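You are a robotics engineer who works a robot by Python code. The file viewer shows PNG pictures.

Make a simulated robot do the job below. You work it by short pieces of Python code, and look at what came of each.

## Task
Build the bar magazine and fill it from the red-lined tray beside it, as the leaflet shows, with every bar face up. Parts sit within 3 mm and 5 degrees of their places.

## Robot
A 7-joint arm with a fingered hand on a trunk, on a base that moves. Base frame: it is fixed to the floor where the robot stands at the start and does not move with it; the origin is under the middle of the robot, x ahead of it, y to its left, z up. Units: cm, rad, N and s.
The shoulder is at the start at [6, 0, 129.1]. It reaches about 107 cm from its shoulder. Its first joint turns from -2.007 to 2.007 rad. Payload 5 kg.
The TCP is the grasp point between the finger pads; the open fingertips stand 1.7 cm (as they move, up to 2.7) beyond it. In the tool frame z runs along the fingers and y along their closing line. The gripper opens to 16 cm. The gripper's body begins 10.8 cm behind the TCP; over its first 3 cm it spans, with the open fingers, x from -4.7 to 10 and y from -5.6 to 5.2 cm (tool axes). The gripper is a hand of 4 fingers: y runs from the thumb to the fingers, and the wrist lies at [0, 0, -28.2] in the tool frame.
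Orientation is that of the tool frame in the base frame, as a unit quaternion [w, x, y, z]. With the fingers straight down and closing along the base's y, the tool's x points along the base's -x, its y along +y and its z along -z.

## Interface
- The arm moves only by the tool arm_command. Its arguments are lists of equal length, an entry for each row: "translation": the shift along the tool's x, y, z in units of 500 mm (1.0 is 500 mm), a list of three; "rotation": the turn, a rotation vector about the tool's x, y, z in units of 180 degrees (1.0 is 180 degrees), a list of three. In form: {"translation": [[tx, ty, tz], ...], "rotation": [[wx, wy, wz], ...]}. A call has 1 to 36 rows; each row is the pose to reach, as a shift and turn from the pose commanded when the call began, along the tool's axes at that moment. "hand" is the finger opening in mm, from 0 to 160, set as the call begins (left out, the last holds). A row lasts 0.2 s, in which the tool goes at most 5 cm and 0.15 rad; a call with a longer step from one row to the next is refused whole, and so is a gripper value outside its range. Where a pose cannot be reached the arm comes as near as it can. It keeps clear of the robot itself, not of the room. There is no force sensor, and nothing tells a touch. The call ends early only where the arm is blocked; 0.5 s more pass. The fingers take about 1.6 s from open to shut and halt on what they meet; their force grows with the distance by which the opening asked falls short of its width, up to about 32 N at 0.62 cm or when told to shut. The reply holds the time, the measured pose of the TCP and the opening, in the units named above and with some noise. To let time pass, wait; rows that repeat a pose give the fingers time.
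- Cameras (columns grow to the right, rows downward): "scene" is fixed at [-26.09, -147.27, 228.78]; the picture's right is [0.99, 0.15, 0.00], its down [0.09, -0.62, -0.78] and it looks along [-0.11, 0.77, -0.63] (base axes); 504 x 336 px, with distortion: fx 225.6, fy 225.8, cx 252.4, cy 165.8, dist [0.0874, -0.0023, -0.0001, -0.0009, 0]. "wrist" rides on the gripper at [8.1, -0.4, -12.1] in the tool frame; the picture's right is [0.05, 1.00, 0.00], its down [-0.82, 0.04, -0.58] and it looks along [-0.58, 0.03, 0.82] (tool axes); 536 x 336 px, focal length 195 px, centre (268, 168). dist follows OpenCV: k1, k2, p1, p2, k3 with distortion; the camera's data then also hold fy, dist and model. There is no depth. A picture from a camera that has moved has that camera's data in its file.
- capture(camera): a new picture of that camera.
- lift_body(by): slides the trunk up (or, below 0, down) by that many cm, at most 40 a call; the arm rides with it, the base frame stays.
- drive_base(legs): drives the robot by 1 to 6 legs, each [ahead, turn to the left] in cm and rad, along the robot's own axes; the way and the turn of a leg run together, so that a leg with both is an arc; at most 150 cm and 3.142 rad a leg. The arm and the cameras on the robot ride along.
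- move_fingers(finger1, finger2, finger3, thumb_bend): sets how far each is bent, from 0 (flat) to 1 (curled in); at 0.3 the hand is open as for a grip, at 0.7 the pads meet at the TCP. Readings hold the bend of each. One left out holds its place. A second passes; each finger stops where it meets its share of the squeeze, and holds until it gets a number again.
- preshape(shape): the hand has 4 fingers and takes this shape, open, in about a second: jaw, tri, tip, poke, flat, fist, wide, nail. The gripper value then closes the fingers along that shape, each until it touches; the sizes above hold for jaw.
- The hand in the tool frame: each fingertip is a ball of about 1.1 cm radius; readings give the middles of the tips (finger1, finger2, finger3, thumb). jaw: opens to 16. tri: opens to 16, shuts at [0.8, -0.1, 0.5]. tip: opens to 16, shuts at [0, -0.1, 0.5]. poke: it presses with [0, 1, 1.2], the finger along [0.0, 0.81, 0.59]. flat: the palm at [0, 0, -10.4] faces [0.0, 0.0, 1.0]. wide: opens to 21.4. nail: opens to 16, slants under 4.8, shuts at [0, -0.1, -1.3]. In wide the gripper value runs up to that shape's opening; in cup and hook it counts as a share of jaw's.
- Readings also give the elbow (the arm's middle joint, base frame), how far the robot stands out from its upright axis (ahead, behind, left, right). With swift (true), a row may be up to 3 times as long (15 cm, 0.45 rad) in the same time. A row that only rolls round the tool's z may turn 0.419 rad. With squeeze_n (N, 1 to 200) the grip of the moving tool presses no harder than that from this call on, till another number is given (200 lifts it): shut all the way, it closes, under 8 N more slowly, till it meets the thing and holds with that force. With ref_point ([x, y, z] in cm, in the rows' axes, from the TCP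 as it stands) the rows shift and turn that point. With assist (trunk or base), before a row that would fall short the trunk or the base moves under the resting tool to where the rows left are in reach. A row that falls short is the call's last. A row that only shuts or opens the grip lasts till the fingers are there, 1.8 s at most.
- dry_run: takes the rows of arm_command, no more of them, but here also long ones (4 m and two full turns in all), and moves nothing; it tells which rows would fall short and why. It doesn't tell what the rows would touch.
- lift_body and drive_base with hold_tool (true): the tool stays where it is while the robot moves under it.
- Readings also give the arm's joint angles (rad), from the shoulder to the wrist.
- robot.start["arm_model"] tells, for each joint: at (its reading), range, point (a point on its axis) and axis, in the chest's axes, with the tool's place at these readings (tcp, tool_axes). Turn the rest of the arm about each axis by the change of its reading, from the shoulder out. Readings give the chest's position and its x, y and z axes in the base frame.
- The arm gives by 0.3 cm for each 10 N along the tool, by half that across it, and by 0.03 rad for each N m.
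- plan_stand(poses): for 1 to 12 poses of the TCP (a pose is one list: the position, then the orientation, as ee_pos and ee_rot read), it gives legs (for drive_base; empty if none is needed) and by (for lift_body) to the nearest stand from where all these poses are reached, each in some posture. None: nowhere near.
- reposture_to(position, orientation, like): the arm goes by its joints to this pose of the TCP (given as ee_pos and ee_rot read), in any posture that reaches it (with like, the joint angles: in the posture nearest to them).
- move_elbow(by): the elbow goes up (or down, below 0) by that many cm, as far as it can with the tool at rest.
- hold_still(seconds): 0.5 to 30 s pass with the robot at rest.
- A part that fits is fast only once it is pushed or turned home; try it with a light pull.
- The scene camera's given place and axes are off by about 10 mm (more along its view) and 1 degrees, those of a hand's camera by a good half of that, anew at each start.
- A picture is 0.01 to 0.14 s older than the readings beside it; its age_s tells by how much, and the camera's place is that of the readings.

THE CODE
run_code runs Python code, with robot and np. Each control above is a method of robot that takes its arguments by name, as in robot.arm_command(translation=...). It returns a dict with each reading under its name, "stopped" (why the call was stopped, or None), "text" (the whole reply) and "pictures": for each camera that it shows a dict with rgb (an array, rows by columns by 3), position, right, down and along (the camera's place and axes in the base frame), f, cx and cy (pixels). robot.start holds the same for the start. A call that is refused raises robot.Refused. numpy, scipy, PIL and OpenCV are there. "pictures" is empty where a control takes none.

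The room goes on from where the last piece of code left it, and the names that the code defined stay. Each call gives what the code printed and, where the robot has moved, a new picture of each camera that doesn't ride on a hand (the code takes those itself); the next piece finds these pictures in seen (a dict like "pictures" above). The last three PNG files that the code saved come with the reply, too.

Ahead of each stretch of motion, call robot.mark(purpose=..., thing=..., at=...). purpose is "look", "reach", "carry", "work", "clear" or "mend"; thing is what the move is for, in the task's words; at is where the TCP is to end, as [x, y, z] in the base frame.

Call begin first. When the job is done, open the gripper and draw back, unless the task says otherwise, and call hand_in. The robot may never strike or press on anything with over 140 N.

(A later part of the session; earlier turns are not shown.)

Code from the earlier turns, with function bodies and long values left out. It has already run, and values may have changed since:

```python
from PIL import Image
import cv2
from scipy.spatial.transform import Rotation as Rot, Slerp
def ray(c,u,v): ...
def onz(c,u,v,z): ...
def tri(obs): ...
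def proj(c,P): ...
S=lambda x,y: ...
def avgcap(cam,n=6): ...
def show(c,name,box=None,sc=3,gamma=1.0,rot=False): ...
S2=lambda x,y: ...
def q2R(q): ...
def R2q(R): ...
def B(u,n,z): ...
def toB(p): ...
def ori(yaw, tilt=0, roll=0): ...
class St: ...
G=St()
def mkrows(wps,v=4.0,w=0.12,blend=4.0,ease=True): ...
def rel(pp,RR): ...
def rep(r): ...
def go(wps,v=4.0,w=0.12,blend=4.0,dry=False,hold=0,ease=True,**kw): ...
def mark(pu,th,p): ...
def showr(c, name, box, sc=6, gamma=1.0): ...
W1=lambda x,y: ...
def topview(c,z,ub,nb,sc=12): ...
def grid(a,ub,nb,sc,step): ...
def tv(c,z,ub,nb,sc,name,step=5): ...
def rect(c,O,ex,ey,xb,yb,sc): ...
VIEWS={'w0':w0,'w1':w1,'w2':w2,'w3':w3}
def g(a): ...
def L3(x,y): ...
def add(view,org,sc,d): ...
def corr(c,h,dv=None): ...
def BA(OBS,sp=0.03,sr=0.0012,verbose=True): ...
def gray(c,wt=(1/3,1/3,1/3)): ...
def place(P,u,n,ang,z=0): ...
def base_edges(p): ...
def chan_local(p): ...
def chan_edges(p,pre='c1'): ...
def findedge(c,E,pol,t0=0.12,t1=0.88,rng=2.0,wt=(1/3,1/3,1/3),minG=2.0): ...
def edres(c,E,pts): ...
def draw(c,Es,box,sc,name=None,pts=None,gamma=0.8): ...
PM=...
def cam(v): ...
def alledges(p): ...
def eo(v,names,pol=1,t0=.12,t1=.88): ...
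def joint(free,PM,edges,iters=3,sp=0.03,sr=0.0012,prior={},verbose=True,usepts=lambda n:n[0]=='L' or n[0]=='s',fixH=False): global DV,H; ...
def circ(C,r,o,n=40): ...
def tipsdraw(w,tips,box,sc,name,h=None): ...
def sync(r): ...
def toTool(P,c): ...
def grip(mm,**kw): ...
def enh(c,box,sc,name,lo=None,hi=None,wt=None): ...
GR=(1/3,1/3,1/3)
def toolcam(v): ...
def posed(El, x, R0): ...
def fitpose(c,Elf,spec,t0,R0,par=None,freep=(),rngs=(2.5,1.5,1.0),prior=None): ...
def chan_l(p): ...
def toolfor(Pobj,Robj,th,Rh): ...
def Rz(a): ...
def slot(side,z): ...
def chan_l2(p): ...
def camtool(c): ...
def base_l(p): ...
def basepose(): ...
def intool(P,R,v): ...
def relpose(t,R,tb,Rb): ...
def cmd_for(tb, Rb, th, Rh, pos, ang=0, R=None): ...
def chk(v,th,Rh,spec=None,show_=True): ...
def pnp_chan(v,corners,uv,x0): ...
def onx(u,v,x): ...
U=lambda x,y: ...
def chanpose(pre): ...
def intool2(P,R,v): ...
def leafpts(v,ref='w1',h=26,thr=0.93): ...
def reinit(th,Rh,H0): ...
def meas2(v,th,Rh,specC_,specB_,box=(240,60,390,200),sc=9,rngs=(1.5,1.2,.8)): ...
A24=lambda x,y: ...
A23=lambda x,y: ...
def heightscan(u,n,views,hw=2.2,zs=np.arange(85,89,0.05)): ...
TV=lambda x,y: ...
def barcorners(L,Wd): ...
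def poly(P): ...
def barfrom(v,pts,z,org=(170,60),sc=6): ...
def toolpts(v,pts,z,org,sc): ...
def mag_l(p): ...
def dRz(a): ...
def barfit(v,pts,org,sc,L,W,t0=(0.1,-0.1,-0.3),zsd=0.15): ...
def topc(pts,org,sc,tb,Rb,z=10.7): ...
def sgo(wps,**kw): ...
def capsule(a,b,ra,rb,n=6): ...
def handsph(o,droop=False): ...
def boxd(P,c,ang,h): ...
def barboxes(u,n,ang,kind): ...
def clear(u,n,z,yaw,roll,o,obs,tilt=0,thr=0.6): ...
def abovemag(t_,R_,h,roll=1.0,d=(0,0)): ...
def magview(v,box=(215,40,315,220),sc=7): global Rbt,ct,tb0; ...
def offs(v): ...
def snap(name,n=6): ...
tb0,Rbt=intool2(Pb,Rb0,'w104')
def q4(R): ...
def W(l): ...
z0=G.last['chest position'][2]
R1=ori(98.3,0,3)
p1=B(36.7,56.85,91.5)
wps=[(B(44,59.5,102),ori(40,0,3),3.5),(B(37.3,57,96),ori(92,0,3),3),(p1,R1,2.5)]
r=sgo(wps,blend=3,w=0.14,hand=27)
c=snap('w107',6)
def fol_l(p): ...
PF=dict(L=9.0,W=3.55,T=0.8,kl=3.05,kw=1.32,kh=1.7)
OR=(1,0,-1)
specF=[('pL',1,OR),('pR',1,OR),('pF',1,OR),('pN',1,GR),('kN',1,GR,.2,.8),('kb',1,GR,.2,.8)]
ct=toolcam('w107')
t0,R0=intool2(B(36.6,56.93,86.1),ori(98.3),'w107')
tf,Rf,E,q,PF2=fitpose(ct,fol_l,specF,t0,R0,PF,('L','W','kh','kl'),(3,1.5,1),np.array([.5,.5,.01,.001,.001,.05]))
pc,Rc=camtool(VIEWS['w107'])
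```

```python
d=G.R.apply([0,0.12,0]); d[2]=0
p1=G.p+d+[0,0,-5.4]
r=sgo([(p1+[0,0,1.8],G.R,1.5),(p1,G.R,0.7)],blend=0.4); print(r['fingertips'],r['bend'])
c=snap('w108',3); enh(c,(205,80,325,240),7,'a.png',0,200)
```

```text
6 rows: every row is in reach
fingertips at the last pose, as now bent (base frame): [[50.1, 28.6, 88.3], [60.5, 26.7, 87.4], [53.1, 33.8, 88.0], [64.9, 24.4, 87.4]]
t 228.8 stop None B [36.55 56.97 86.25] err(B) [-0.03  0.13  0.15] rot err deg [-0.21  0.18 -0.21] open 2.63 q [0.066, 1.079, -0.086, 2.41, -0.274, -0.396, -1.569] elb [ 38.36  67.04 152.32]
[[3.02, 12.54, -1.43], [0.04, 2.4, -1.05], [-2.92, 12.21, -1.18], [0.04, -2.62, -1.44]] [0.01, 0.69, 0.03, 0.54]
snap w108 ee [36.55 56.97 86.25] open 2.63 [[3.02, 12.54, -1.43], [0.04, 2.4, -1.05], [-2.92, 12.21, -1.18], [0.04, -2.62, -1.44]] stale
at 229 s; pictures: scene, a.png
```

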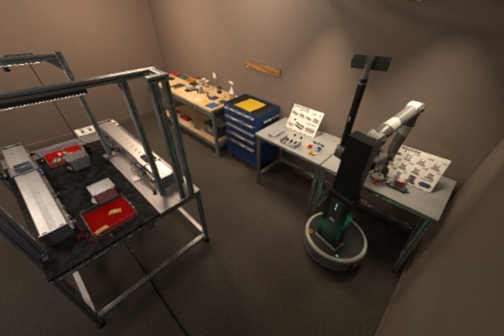

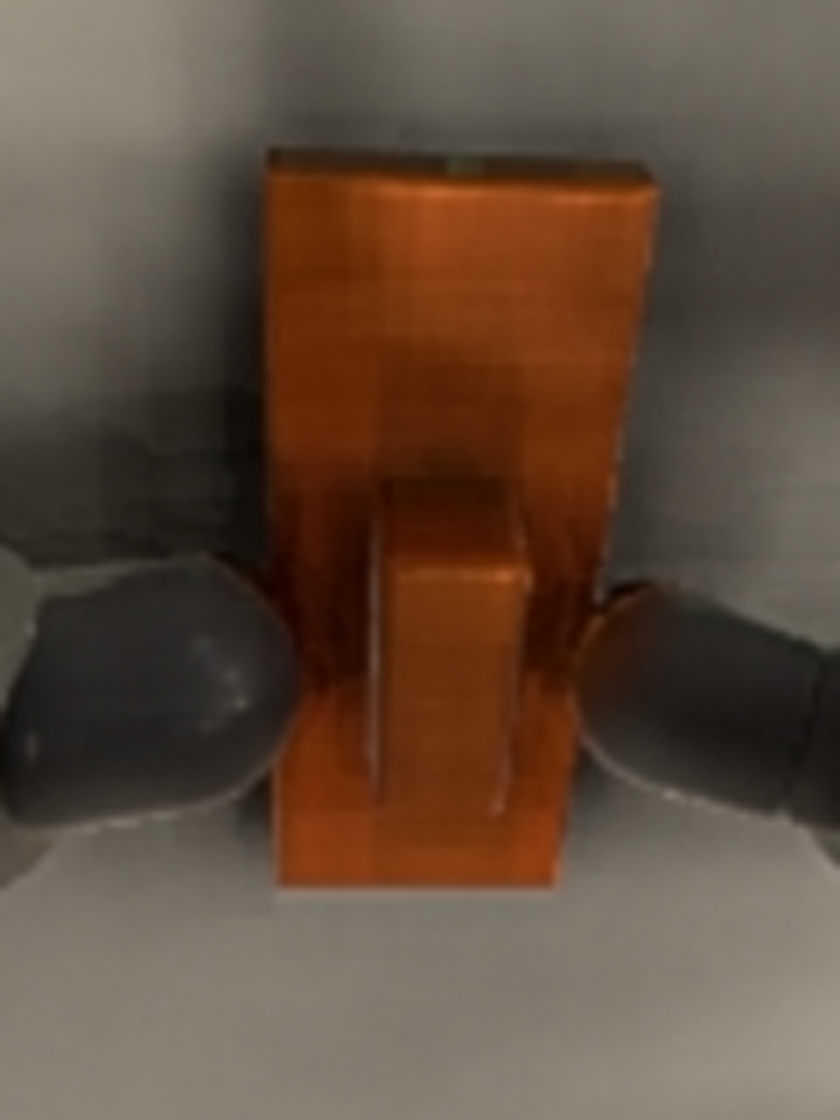

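```python
ct=toolcam('w108'); PF.update(L=8.91,W=3.55,kh=1.7,kl=3.0,kw=1.4)
specF=[('pL',1,OR,.05,.4),('pR',1,OR,.05,.4),('pF',1,OR),('pN',1,GR)]
t0,R0=intool2(B(36.61,56.87,86.1),ori(98.0),'w108'); print(t0)
tf,Rf,E,q,_=fitpose(ct,fol_l,specF,t0,R0,PF,(),(3,1.5,1),np.array([.5,.5,.5,.002,.002,.05]))
draw(ct,E,(225,85,315,220),8,'a.png',q); print(np.degrees(Rf.as_rotvec()))
if tf[2]>0.0:
    dzz=min(0.15,max(0,tf[2]-0.05))
    r=go([(G.p+[0,0,-dzz],G.R)],v=0.5,hold=5,hand=0,squeeze_n=8); print(r['fingertips'],r['bend'])
    c=snap('w109',3); enh(c,(205,80,325,240),7,'b.png',0,200)
```

```text
[0.24 0.03 0.13]
t [ 0.08 -0.    0.18] drot [-0.   -0.1   0.56] sd [0.02 0.02 0.03] [0.11 0.14 0.32] {}
{'pL': (14, 0.1), 'pR': (14, 0.1), 'pF': (12, -0.07), 'pN': (17, -0.08)}
[ 3.29 -0.2   0.73]
t 230.4 stop None B [36.46 56.93 85.99] err(B) [-0.12  0.09  0.02] rot err deg [-0.11  0.13 -0.37] open 0.95 q [0.065, 1.086, -0.086, 2.407, -0.272, -0.4, -1.569] elb [ 38.34  67.07 152.1 ]
[[2.95, 11.42, -0.53], [-0.01, 1.37, -1.17], [-3.0, 11.38, -0.73], [0.05, -1.88, -1.44]] [0.11, 0.73, 0.11, 0.58]
snap w109 ee [36.46 56.93 85.99] open 0.95 [[2.95, 11.42, -0.53], [-0.01, 1.37, -1.17], [-3.0, 11.38, -0.73], [0.05, -1.88, -1.44]] stale
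at 230 s; pictures: scene, a.png, b.png
```

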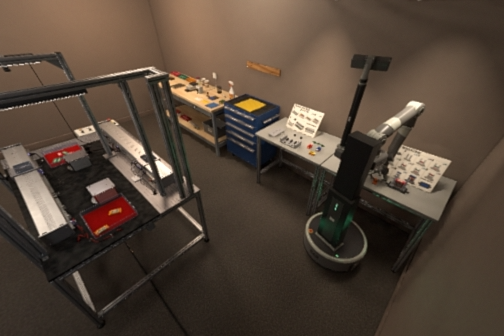

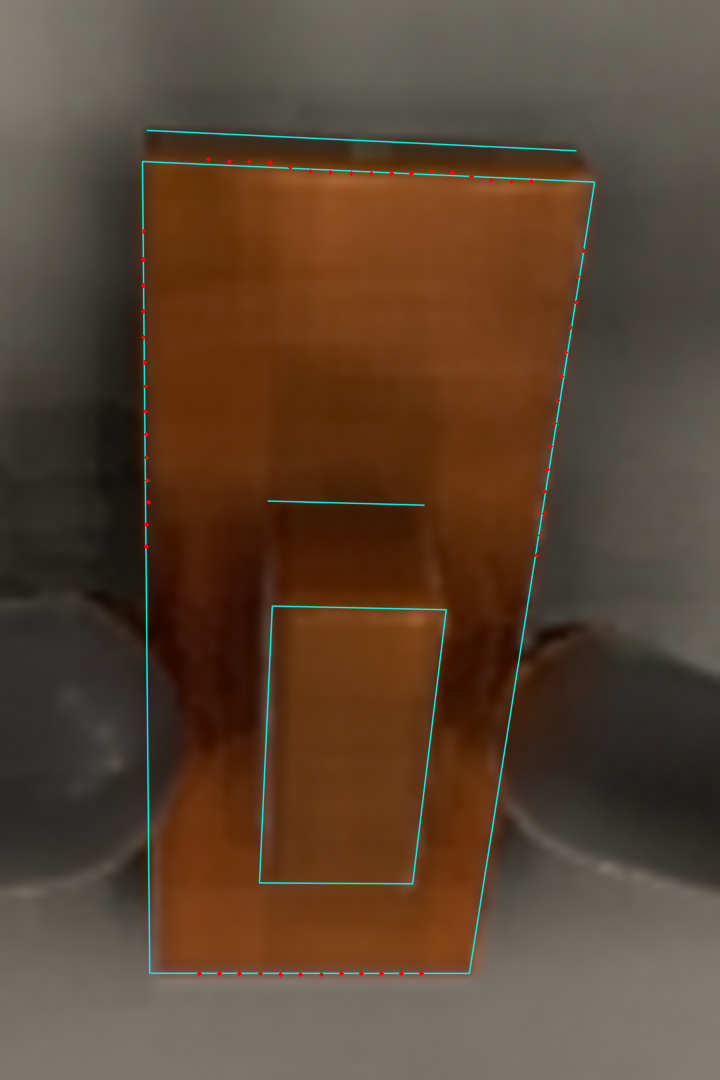

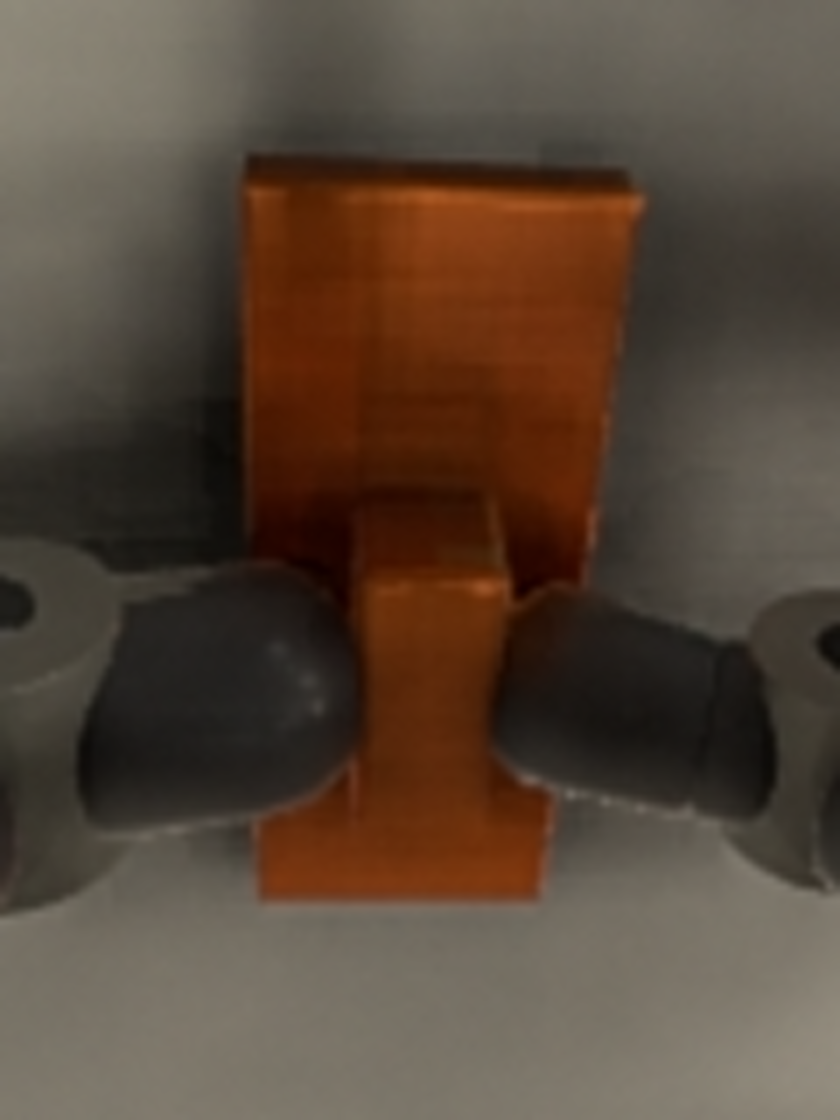

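```python
mark('carry','follower',B(53.3,61.2,100))
r=sgo([(G.p+[0,0,2.0],G.R,0.8),(G.p+B(0.4,0.3,6.5),G.R,1.8)],blend=1); print(r['fingertips'],r['bend'])
c=snap('w110',6); ct=toolcam('w110')
specF=[('pL',1,OR,.03,.45),('pR',1,OR,.03,.45),('pL',1,OR,.85,.98),('pR',1,OR,.85,.98),('pF',1,OR),('pN',1,GR)]
tf,Rf,E,q,_=fitpose(ct,fol_l,specF,np.array([0.05,-0.17,0.0]),Rf,PF,(),(3,1.5,1),np.array([.5,.5,.5,.1,.05,.05]))
draw(ct,E,(225,85,315,220),8,'a.png',q); print(np.degrees(Rf.as_rotvec()))
```

```text
7 rows: every row is in reach
fingertips at the last pose, as now bent (base frame): [[51.6, 28.1, 93.8], [61.9, 26.3, 93.8], [54.3, 33.5, 93.8], [64.8, 24.8, 93.8]]
t 232.3 stop None B [36.74 57.43 92.42] err(B) [-0.24  0.3  -0.05] rot err deg [-0.06  0.24 -0.21] open 0.92 q [0.108, 0.867, -0.061, 2.508, -0.37, -0.262, -1.574] elb [ 38.64  63.1  160.04]
[[2.94, 9.8, 0.39], [-0.01, 1.37, -1.17], [-3.01, 9.77, 0.44], [0.05, -1.88, -1.44]] [0.24, 0.73, 0.24, 0.58]
snap w110 ee [36.74 57.43 92.42] open 0.92 [[2.94, 9.8, 0.39], [-0.01, 1.37, -1.17], [-3.01, 9.77, 0.44], [0.05, -1.88, -1.44]] stale
t [-0.04 -0.15  0.19] drot [ 0.89 -0.79 -0.43] sd [0.02 0.01 0.04] [0.9  0.28 0.12] {}
{'pL': (5, 0.28), 'pR': (5, 0.46), 'pF': (12, -0.06), 'pN': (17, -0.03)}
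[ 4.17 -1.    0.32]
at 232 s; pictures: scene, a.png
```

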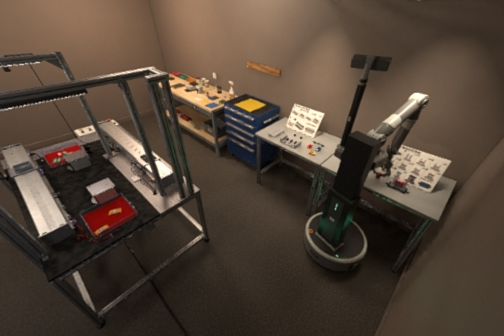

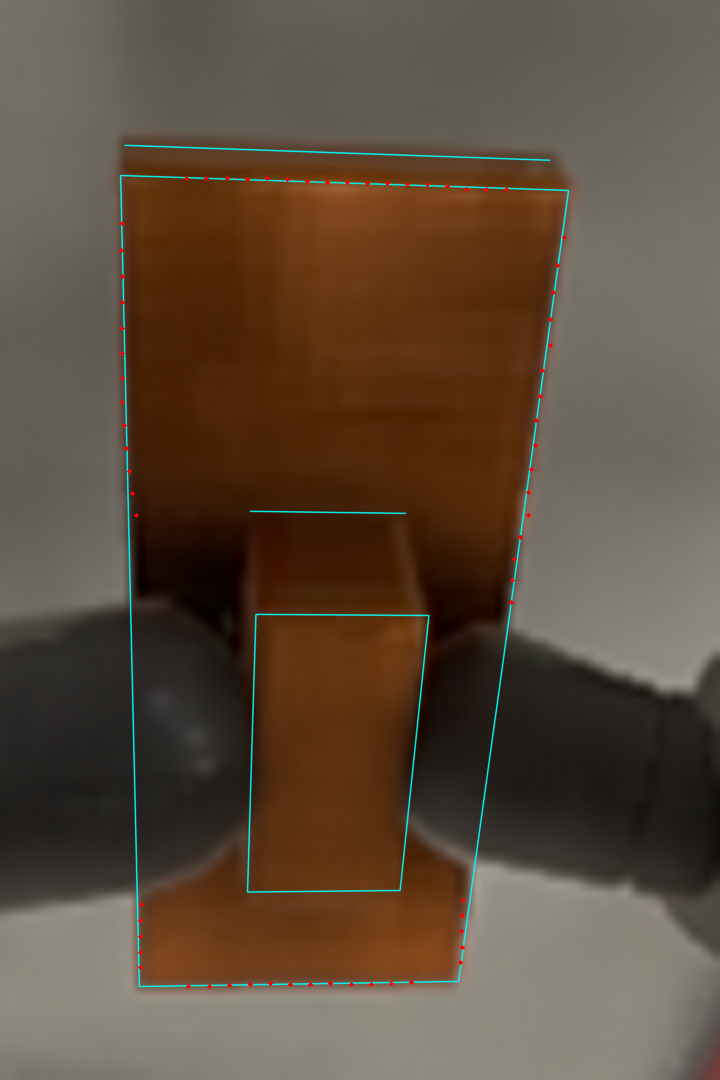

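```python
tf,Rf,E,q,_=fitpose(ct,fol_l,specF,np.array([0.05,-0.17,0.05]),Rot.from_rotvec(np.radians([3.3,-0.1,0.3])),PF,(),(1.5,1),np.array([.5,.5,.5,.003,.002,.05]))
Pob=B(PM['bu']+0.05,PM['bn'],PM['zp']+12.1); Rob=ori(PM['ba'])
p1,R1=toolfor(Pob,Rob,tf,Rf); p1=p1+B(0.2,-0.15,-0.05); print(toB(p1))
wps=[(B(39,58.5,99),ori(85,0,3),3),(B(46,60.5,103),ori(40,0,3),3),(p1+B(-1.5,0,2.5),ori(1,0,3.3),3),(p1,R1,1.5)]
r=sgo(wps,blend=3,w=0.13); print(r['fingertips'],r['bend'])
c=snap('w111',8); magview('w111',(215,50,315,230),7); print('fol in mag',Rbt.inv().apply(tf-tb0))
```

```text
t [-0.02 -0.15  0.14] drot [ 0.05 -0.39 -0.03] sd [0.02 0.01 0.03] [0.18 0.25 0.13] {}
{'pL': (5, 0.35), 'pR': (5, 0.5), 'pF': (12, -0.18), 'pN': (17, -0.08)}
[53.52 61.12 99.85]
17 rows: every row is in reach
fingertips at the last pose, as now bent (base frame): [[82.2, 29.1, 100.1], [79.7, 20.5, 101.1], [87.1, 25.6, 100.0], [77.8, 17.8, 101.1]]
t 236.1 stop None B [53.42 61.28 99.84] err(B) [-0.1   0.16 -0.01] rot err deg [-0.29  0.15  0.02] open 0.92 q [0.576, 0.658, 0.026, 2.321, 0.168, 0.155, -0.99] elb [ 47.27  51.86 166.2 ]
[[2.94, 9.8, 0.39], [-0.01, 1.37, -1.17], [-3.01, 9.77, 0.44], [0.05, -1.88, -1.44]] [0.24, 0.73, 0.24, 0.58]
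snap w111 ee [53.42 61.28 99.84] open 0.92 [[2.94, 9.8, 0.39], [-0.01, 1.37, -1.17], [-3.01, 9.77, 0.44], [0.05, -1.88, -1.44]] stale
fol in mag [ 0.09  0.03 12.06]
at 236 s; pictures: scene, a.png
```

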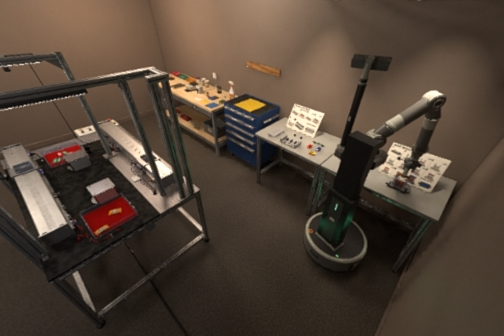

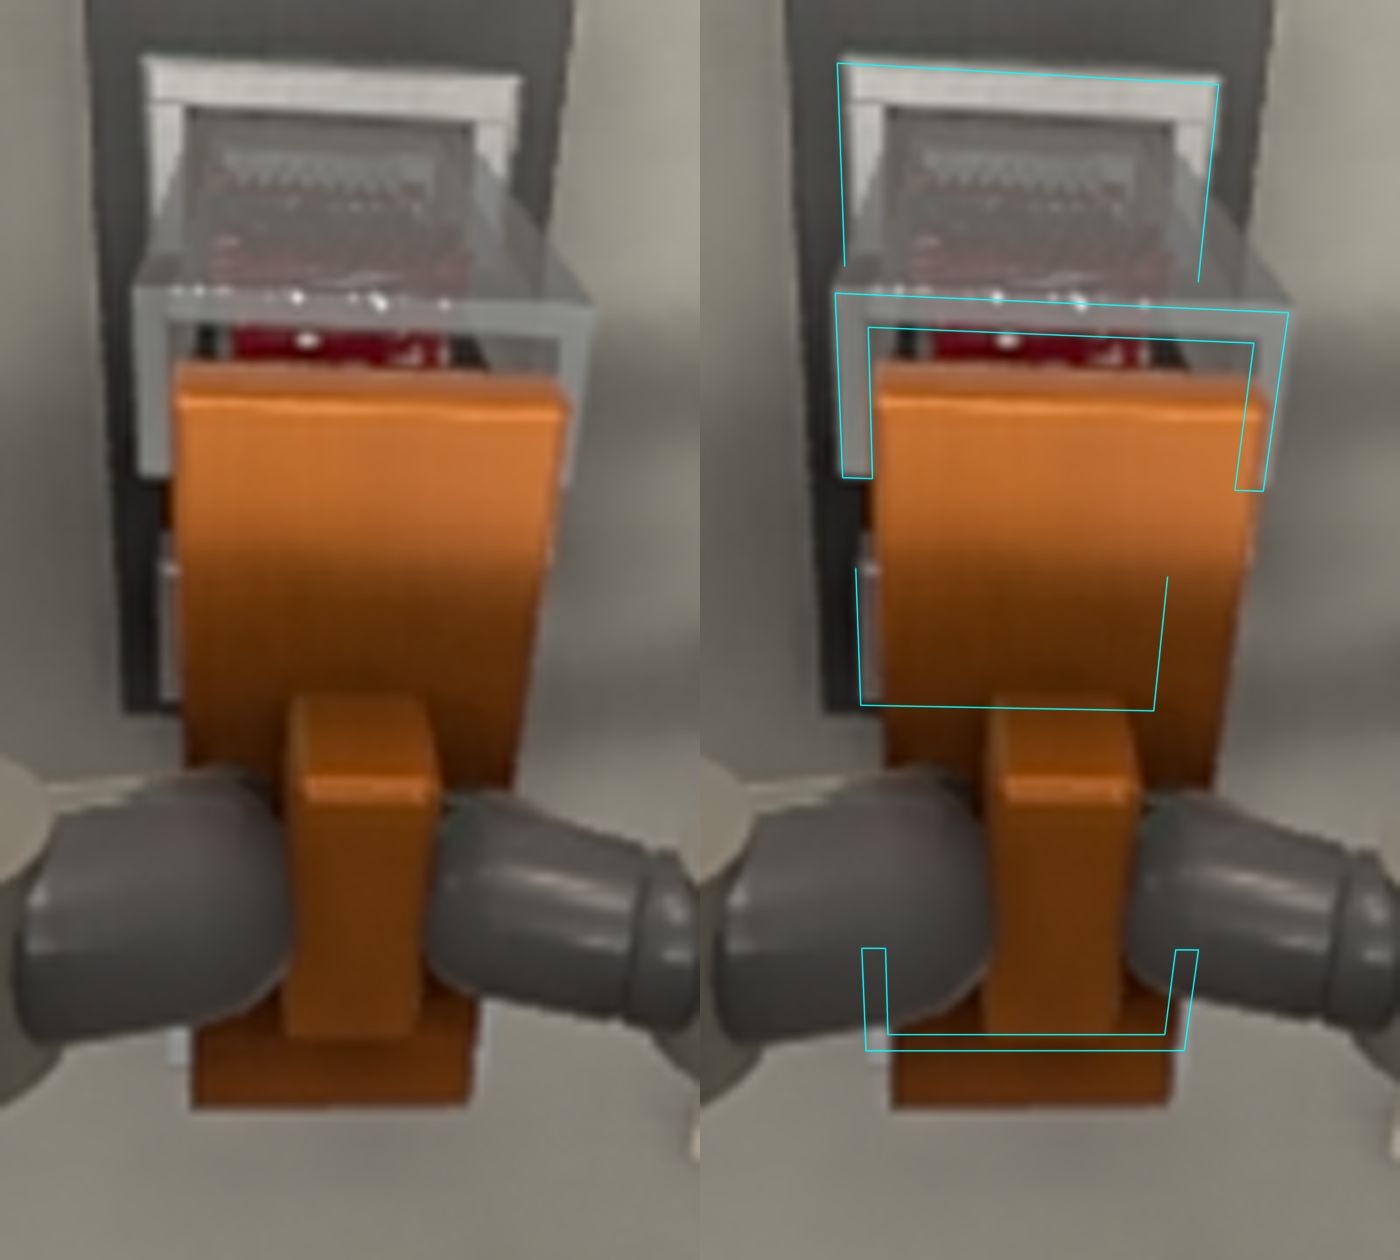

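```python
Pt=np.array([(176,399),(569,407),(470,1105),(191,1109)]); 
for zz in (11.95,12.1): print(zz,topc(Pt,(215,50),7,tb0,Rbt,zz).round(2).tolist(), topc([(177,362),(553,376)],(215,50),7,tb0,Rbt,zz-0.85).round(2).tolist())
print(topc([(167,320),(560,337),(135,286),(596,305),(168,1065),(488,1062)],(215,50),7,tb0,Rbt).round(2).tolist())
c=VIEWS['w111']; a1=enh(c,(228,82,308,128),14,None,40,170,GR); a2=enh(c,(228,180,308,214),14,None,40,150,GR); Image.fromarray(np.vstack([a1,a2])).save('a.png')
```

```text
11.95 [[-4.32, -1.73, 11.95], [-4.38, 1.83, 11.95], [4.66, 1.8, 11.95], [4.71, -1.77, 11.95]] [[-4.4, -1.77, 11.1], [-4.41, 1.82, 11.1]]
12.1 [[-4.37, -1.72, 12.1], [-4.43, 1.79, 12.1], [4.5, 1.77, 12.1], [4.55, -1.76, 12.1]] [[-4.44, -1.76, 11.25], [-4.45, 1.79, 11.25]]
[[-4.68, -1.88, 10.7], [-4.67, 1.92, 10.7], [-4.97, -2.17, 10.7], [-4.98, 2.23, 10.7], [5.17, -2.15, 10.7], [5.12, 2.24, 10.7]]
at 236 s; pictures: a.png
```

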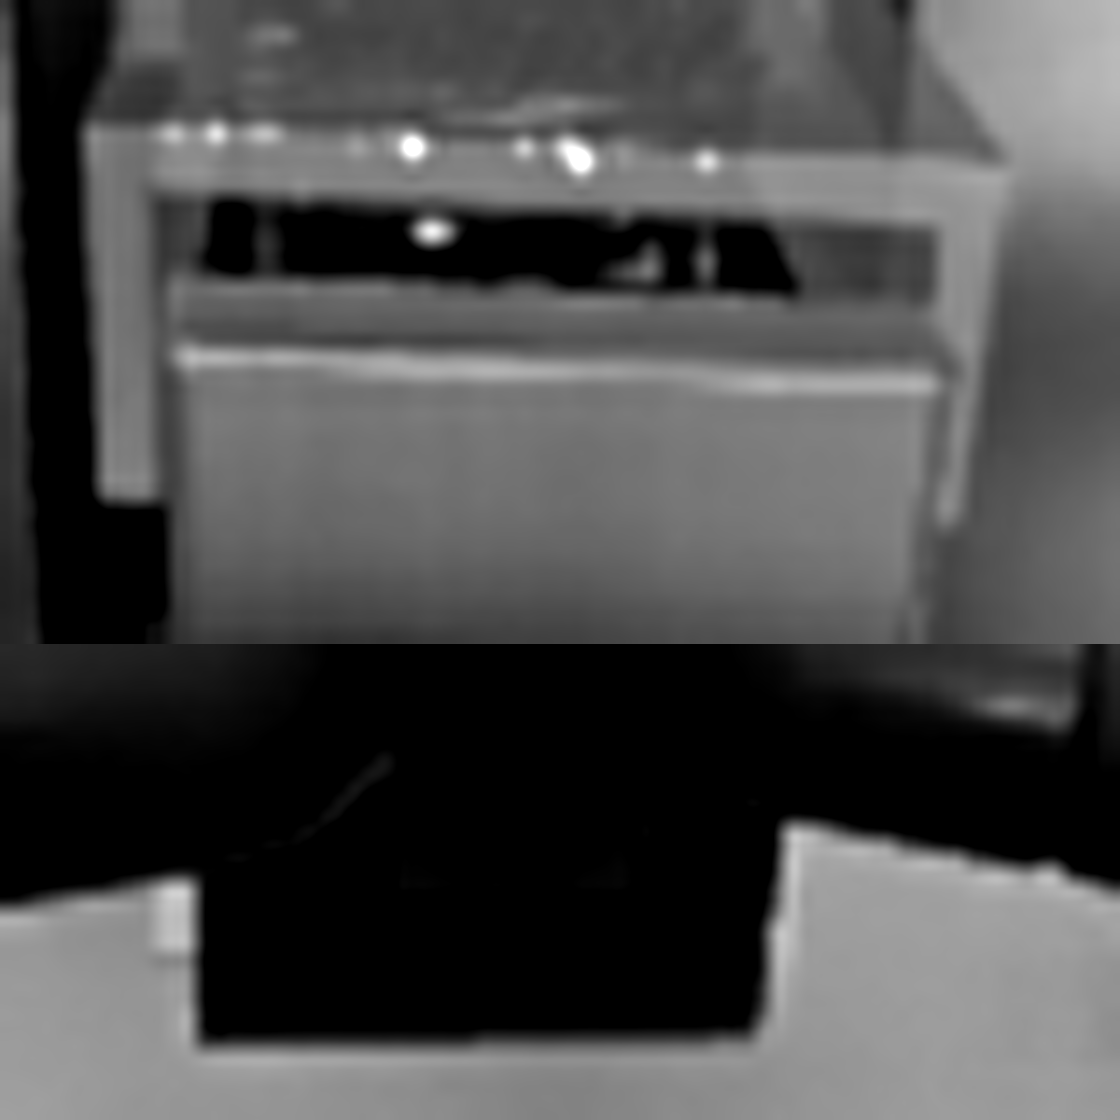

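```python
mark('carry','follower',G.p+[0,0,-4.8])
r=go([(G.p+B(0,-0.01,-1.0),G.R)],v=0.25,ease=False); print(r['fingertips'])
c=snap('w112',5); magview('w112',(215,50,315,230),7); print('fol in mag',Rbt.inv().apply(tf-tb0))
```

```text
t 237.4 stop None B [53.35 61.24 98.89] err(B) [-0.18  0.13  0.04] rot err deg [-0.37  0.    0.01] open 0.92 q [0.581, 0.686, 0.031, 2.316, 0.173, 0.127, -0.984] elb [ 47.8   52.2  165.48]
[[2.94, 9.8, 0.39], [-0.01, 1.37, -1.17], [-3.01, 9.77, 0.44], [0.05, -1.88, -1.44]]
snap w112 ee [53.35 61.24 98.89] open 0.92 [[2.94, 9.8, 0.39], [-0.01, 1.37, -1.17], [-3.01, 9.77, 0.44], [0.05, -1.88, -1.44]] stale
fol in mag [ 0.16 -0.05 11.08]
at 237 s; pictures: scene, a.png
```

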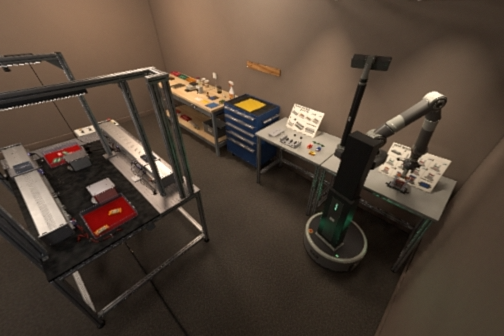

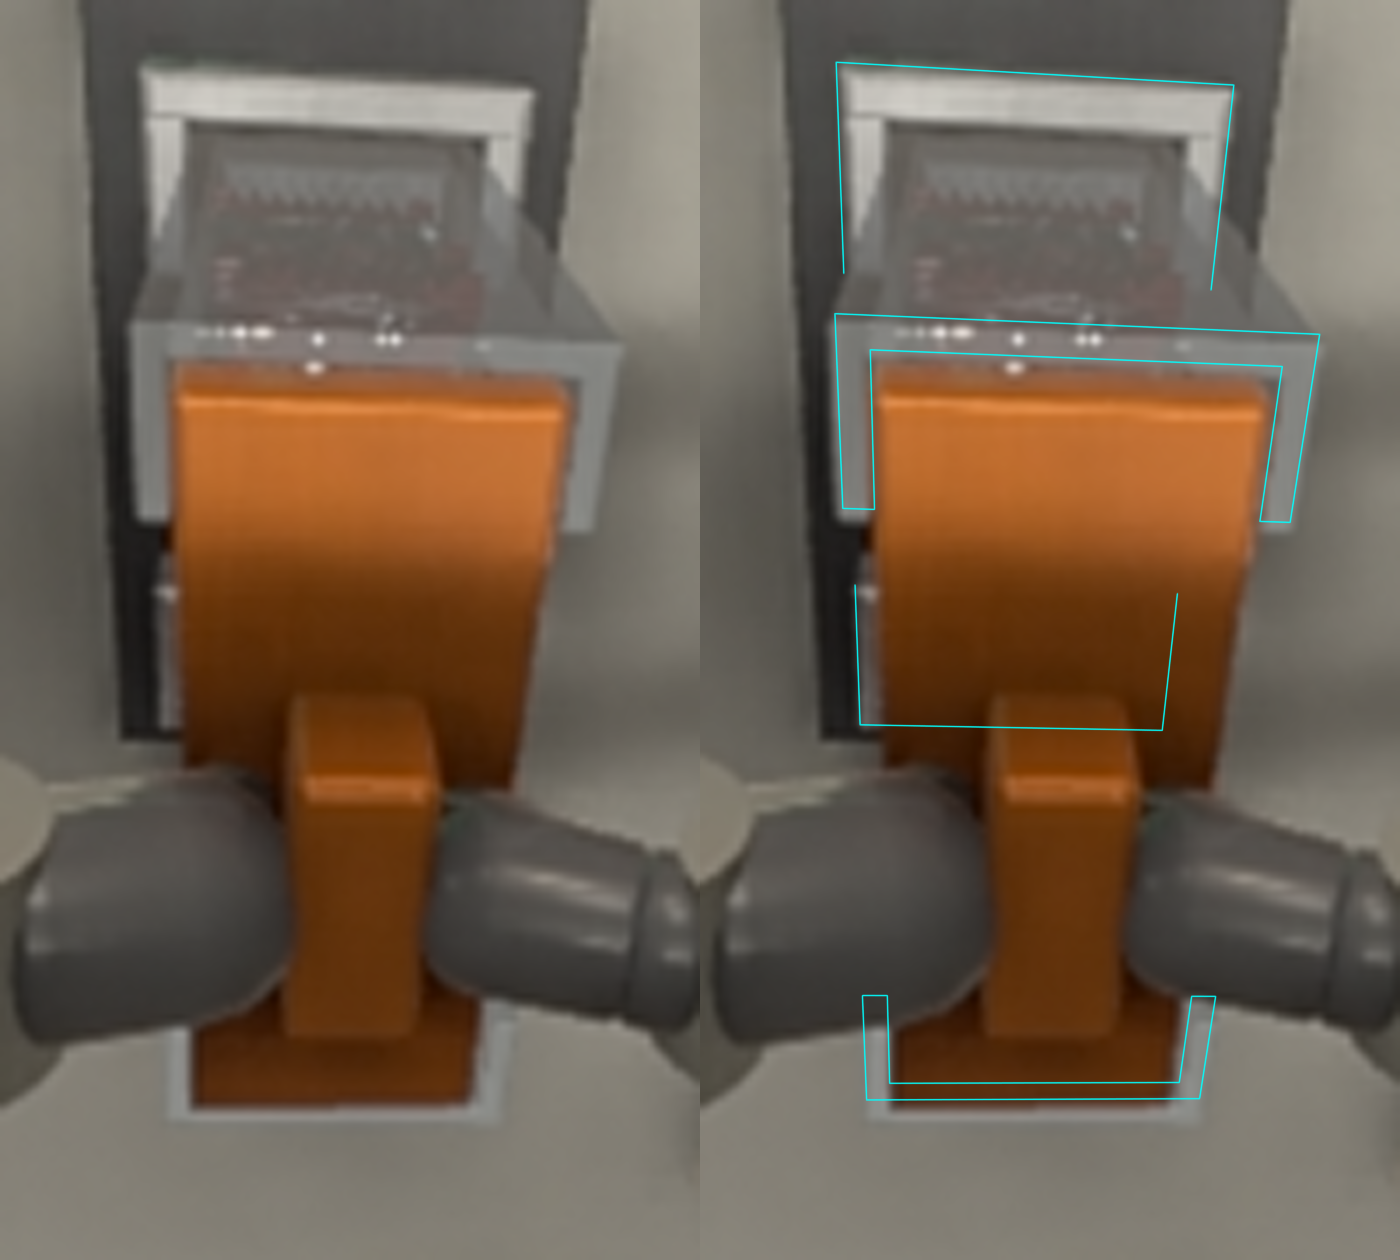

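```python
r=go([(G.p+B(-0.04,0.0,-3.85),G.R)],v=0.8); print(r['fingertips'])
c=snap('w113',4); magview('w113',(195,60,345,250),4); print('fol in mag',Rbt.inv().apply(tf-tb0))
```

```text
t 238.9 stop None B [53.21 61.14 95.06] err(B) [-0.27  0.02  0.06] rot err deg [-0.29  0.15  0.02] open 0.92 q [0.599, 0.792, 0.051, 2.285, 0.188, 0.038, -0.962] elb [ 50.01  53.69 162.19]
[[2.94, 9.8, 0.39], [-0.01, 1.37, -1.17], [-3.01, 9.77, 0.44], [0.05, -1.88, -1.44]]
snap w113 ee [53.21 61.14 95.06] open 0.92 [[2.94, 9.8, 0.39], [-0.01, 1.37, -1.17], [-3.01, 9.77, 0.44], [0.05, -1.88, -1.44]] stale
fol in mag [-0.02 -0.11  7.38]
at 239 s; pictures: scene, a.png
```

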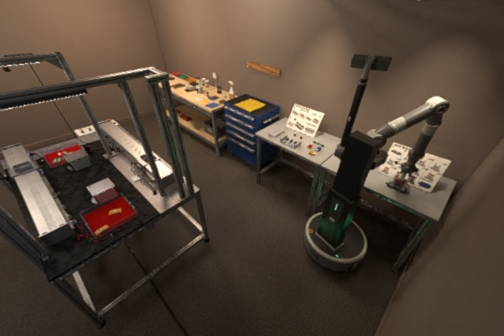

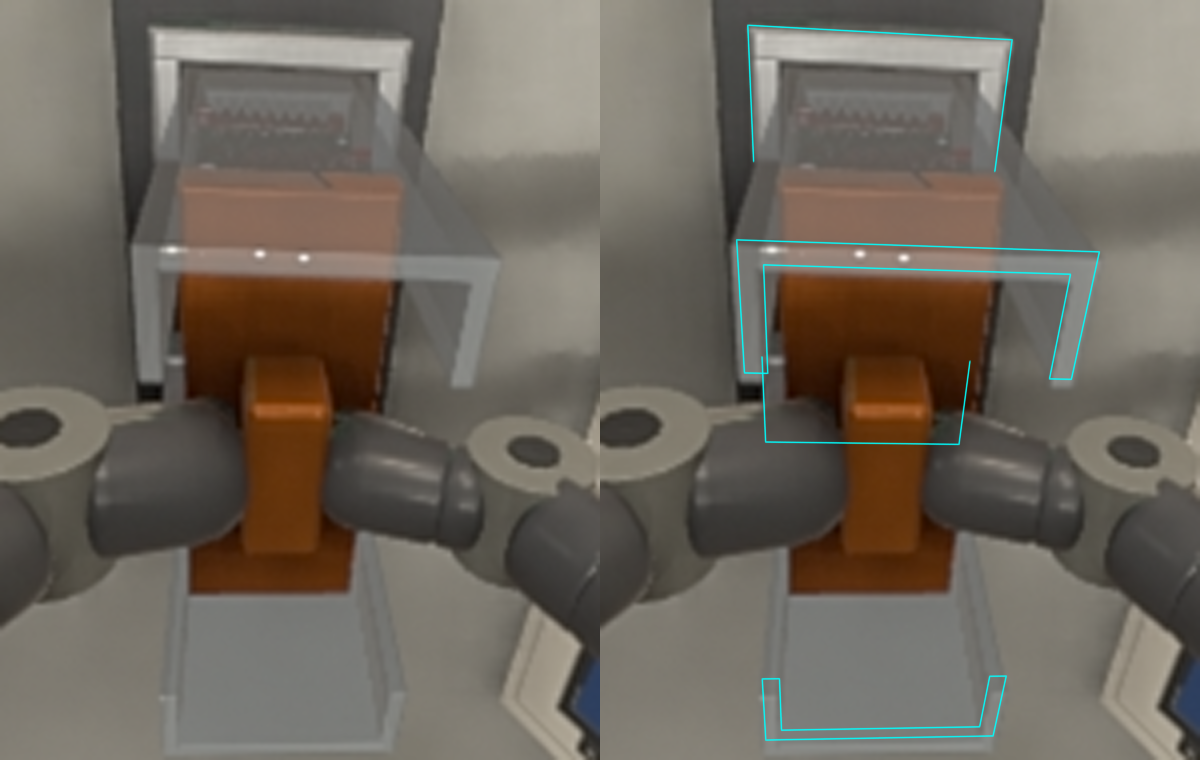

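```python
mark('clear','follower',G.p+[0,0,8])
r=go([(G.p+B(0.03,0.06,-0.15),G.R)],v=0.5,hold=3,hand=36,squeeze_n=15); print(r['fingertips'])
c=snap('w114',4); a1=enh(VIEWS['w113'],(195,60,345,250),4,None,0,200); a2=enh(c,(195,60,345,250),4,None,0,200); Image.fromarray(np.hstack([a1,a2])).save('a.png')
# which views show the lid
for k,v in VIEWS.items():
    try:
        c=cam(k); uv=proj(c,np.array([B(9.7,58.6,86.5)]))[0]; d=B(9.7,58.6,86.5)-c['position']
        if d@c['along']>0 and 10<uv[0]<526 and 10<uv[1]<326:
            x,y=uv.astype(int); px=np.asarray(v['rgb'])[y-6:y+7,x-6:x+7].reshape(-1,3); fr=(px[:,2]>px[:,0]*1.5+5).mean()
            if fr>0.2: print(k,uv.round(),round(np.linalg.norm(d),1),round(fr,2),toB(c['position']).round(1))
    except Exception as e: pass
```

```text
t 240.2 stop None B [53.32 61.25 94.86] err(B) [-0.19  0.07  0.01] rot err deg [-0.26  0.03  0.16] open 3.39 q [0.599, 0.799, 0.052, 2.279, 0.188, 0.037, -0.962] elb [ 49.9   54.03 162.07]
[[2.94, 11.82, -0.95], [0.02, 2.93, -1.22], [-2.95, 11.69, -0.79], [0.02, -3.15, -1.47]]
snap w114 ee [53.32 61.25 94.86] open 3.39 [[2.94, 11.82, -0.95], [0.02, 2.93, -1.22], [-2.95, 11.69, -0.79], [0.02, -3.15, -1.47]] stale
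w0 [460.  19.] 49.6 1.0 [ 29.8  35.4 125.4]
w23 [261. 103.] 35.9 1.0 [  5.7  48.7 120.8]
w24 [270.  22.] 34.3 1.0 [ 10.5  59.3 120.8]
w110 [474. 174.] 35.7 0.3 [ 39.1  49.2 104.5]
at 240 s; pictures: scene, a.png
```

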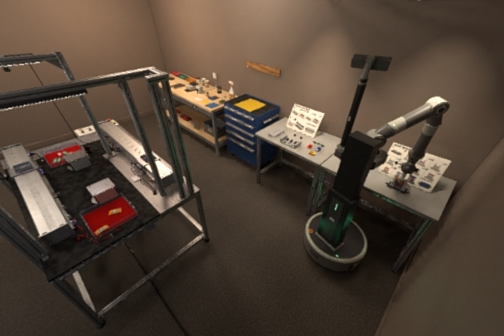

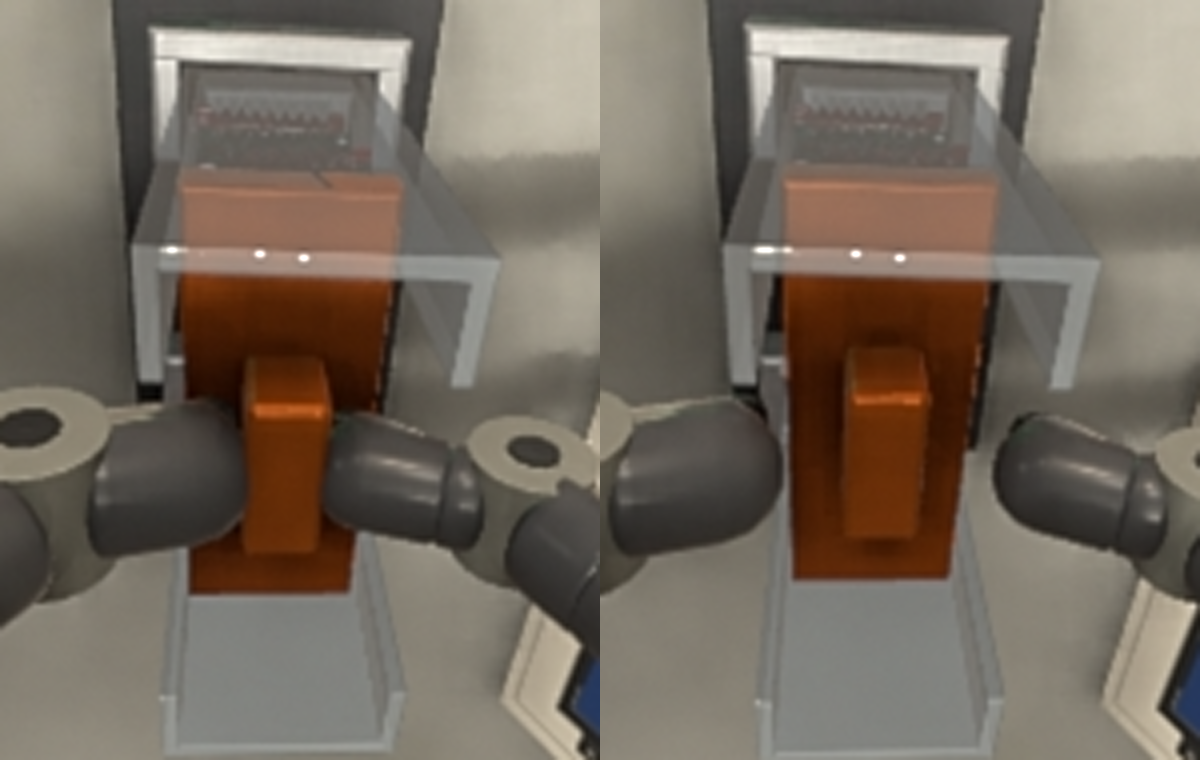

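```python
def fit(a,h): return cv2.resize(a,(int(a.shape[1]*h/a.shape[0]),h))
ims=[enh(VIEWS['w23'],(215,70,310,140),6,None,0,220),enh(VIEWS['w65'],(70,135,175,235),5,None,0,220),enh(VIEWS['w72'],(105,155,210,245),5,None,0,220)]
Image.fromarray(np.hstack([fit(a,450) for a in ims])).save('a.png')
a=enh(VIEWS['w49'],(325,30,450,200),7,None,0,230); Image.fromarray(np.rot90(a,1)).save('b.png')
a=enh(VIEWS['w113'],(300,0,536,336),3,None,0,230); Image.fromarray(np.rot90(a,1)).save('c.png')
```

```text
at 240 s; pictures: a.png, b.png, c.png
```

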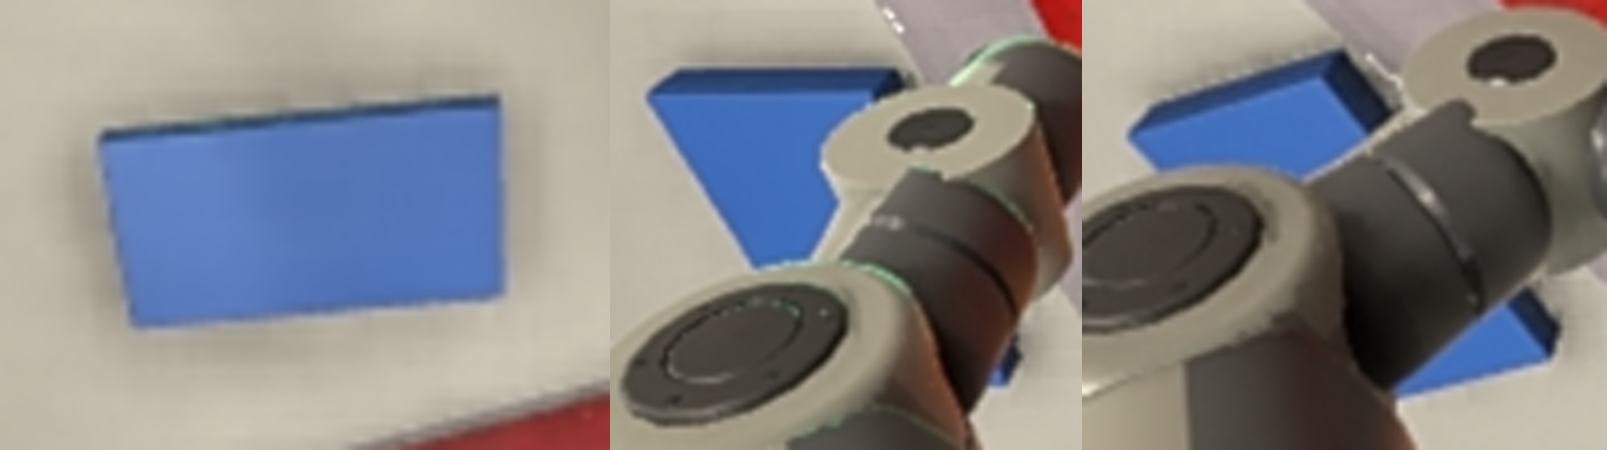

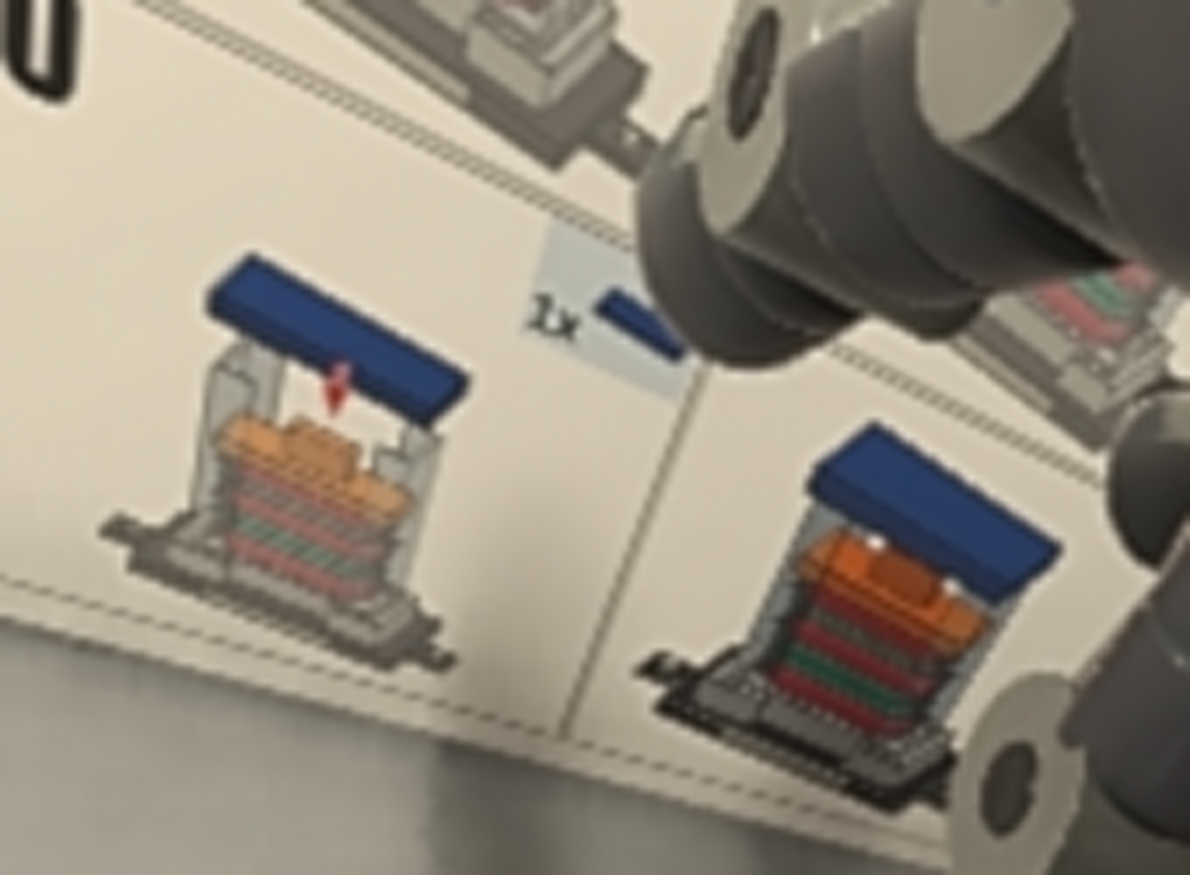

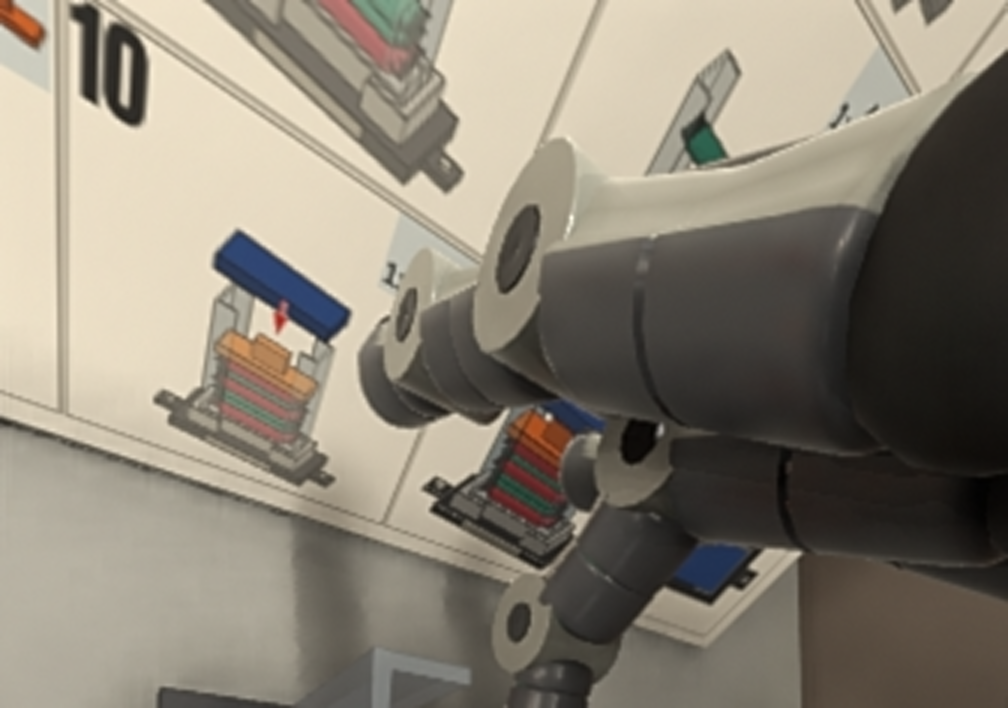

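```python
s=450/420*6
for z in(86.5,86.8):
    P=barfrom('w23',[(100,143),(500,110),(506,297),(132,328)],z,(215,70),s); print(z,P.round(2).tolist(),P.mean(0),np.linalg.norm(P[0]-P[1]),np.linalg.norm(P[3]-P[2]),np.linalg.norm(P[1]-P[2]),np.linalg.norm(P[0]-P[3]))
def height(v,pb,pt,org,sc,z0=85.3):
    c=cam(v); b=onz(c,org[0]+pb[0]/sc,org[1]+pb[1]/sc,z0); o,d=ray(c,org[0]+pt[0]/sc,org[1]+pt[1]/sc)
    t=((b-o)[:2]@d[:2])/(d[:2]@d[:2]); return toB(b).round(2),round((o+t*d)[2]-z0,2)
print(height('w65',(678-610,70),(646-610,97),(70,135),4.5),height('w65',(897-610,68),(873-610,93),(70,135),4.5))
print(height('w72',(1142-1082,103),(1128-1082,135),(105,155),5),height('w72',(1340-1082,50),(1324-1082,80),(105,155),5),height('w72',(1561-1082,326),(1551-1082,358),(105,155),5))
print(toB(onz(cam('w65'),95,80,90)), toB(onz(cam('w72'),95,102,90)))
```

```text
86.5 [[14.04, 55.3, 86.5], [3.82, 57.59, 86.5], [4.77, 62.53, 86.5], [15.2, 60.27, 86.5]] [ 9.45 58.92 86.5 ] 10.477160804570957 10.672641127715368 5.035746253402533 5.102487872190794
86.8 [[13.97, 55.25, 86.8], [3.83, 57.51, 86.8], [4.77, 62.41, 86.8], [15.11, 60.17, 86.8]] [ 9.42 58.84 86.8 ] 10.385545871226187 10.579316865182156 4.991712419623303 5.05787043288421
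(array([ 3.78, 57.34, 85.3 ]), np.float64(1.15)) (array([ 4.86, 62.42, 85.3 ]), np.float64(1.16))
(array([ 3.47, 57.11, 85.3 ]), np.float64(1.0)) (array([ 4.75, 62.25, 85.3 ]), np.float64(1.11)) (array([15.09, 60.12, 85.3 ]), np.float64(1.16))
[-2.64 66.85 90.  ] [-2.74 66.82 90.  ]
at 240 s; pictures: none, as the robot has not moved
```

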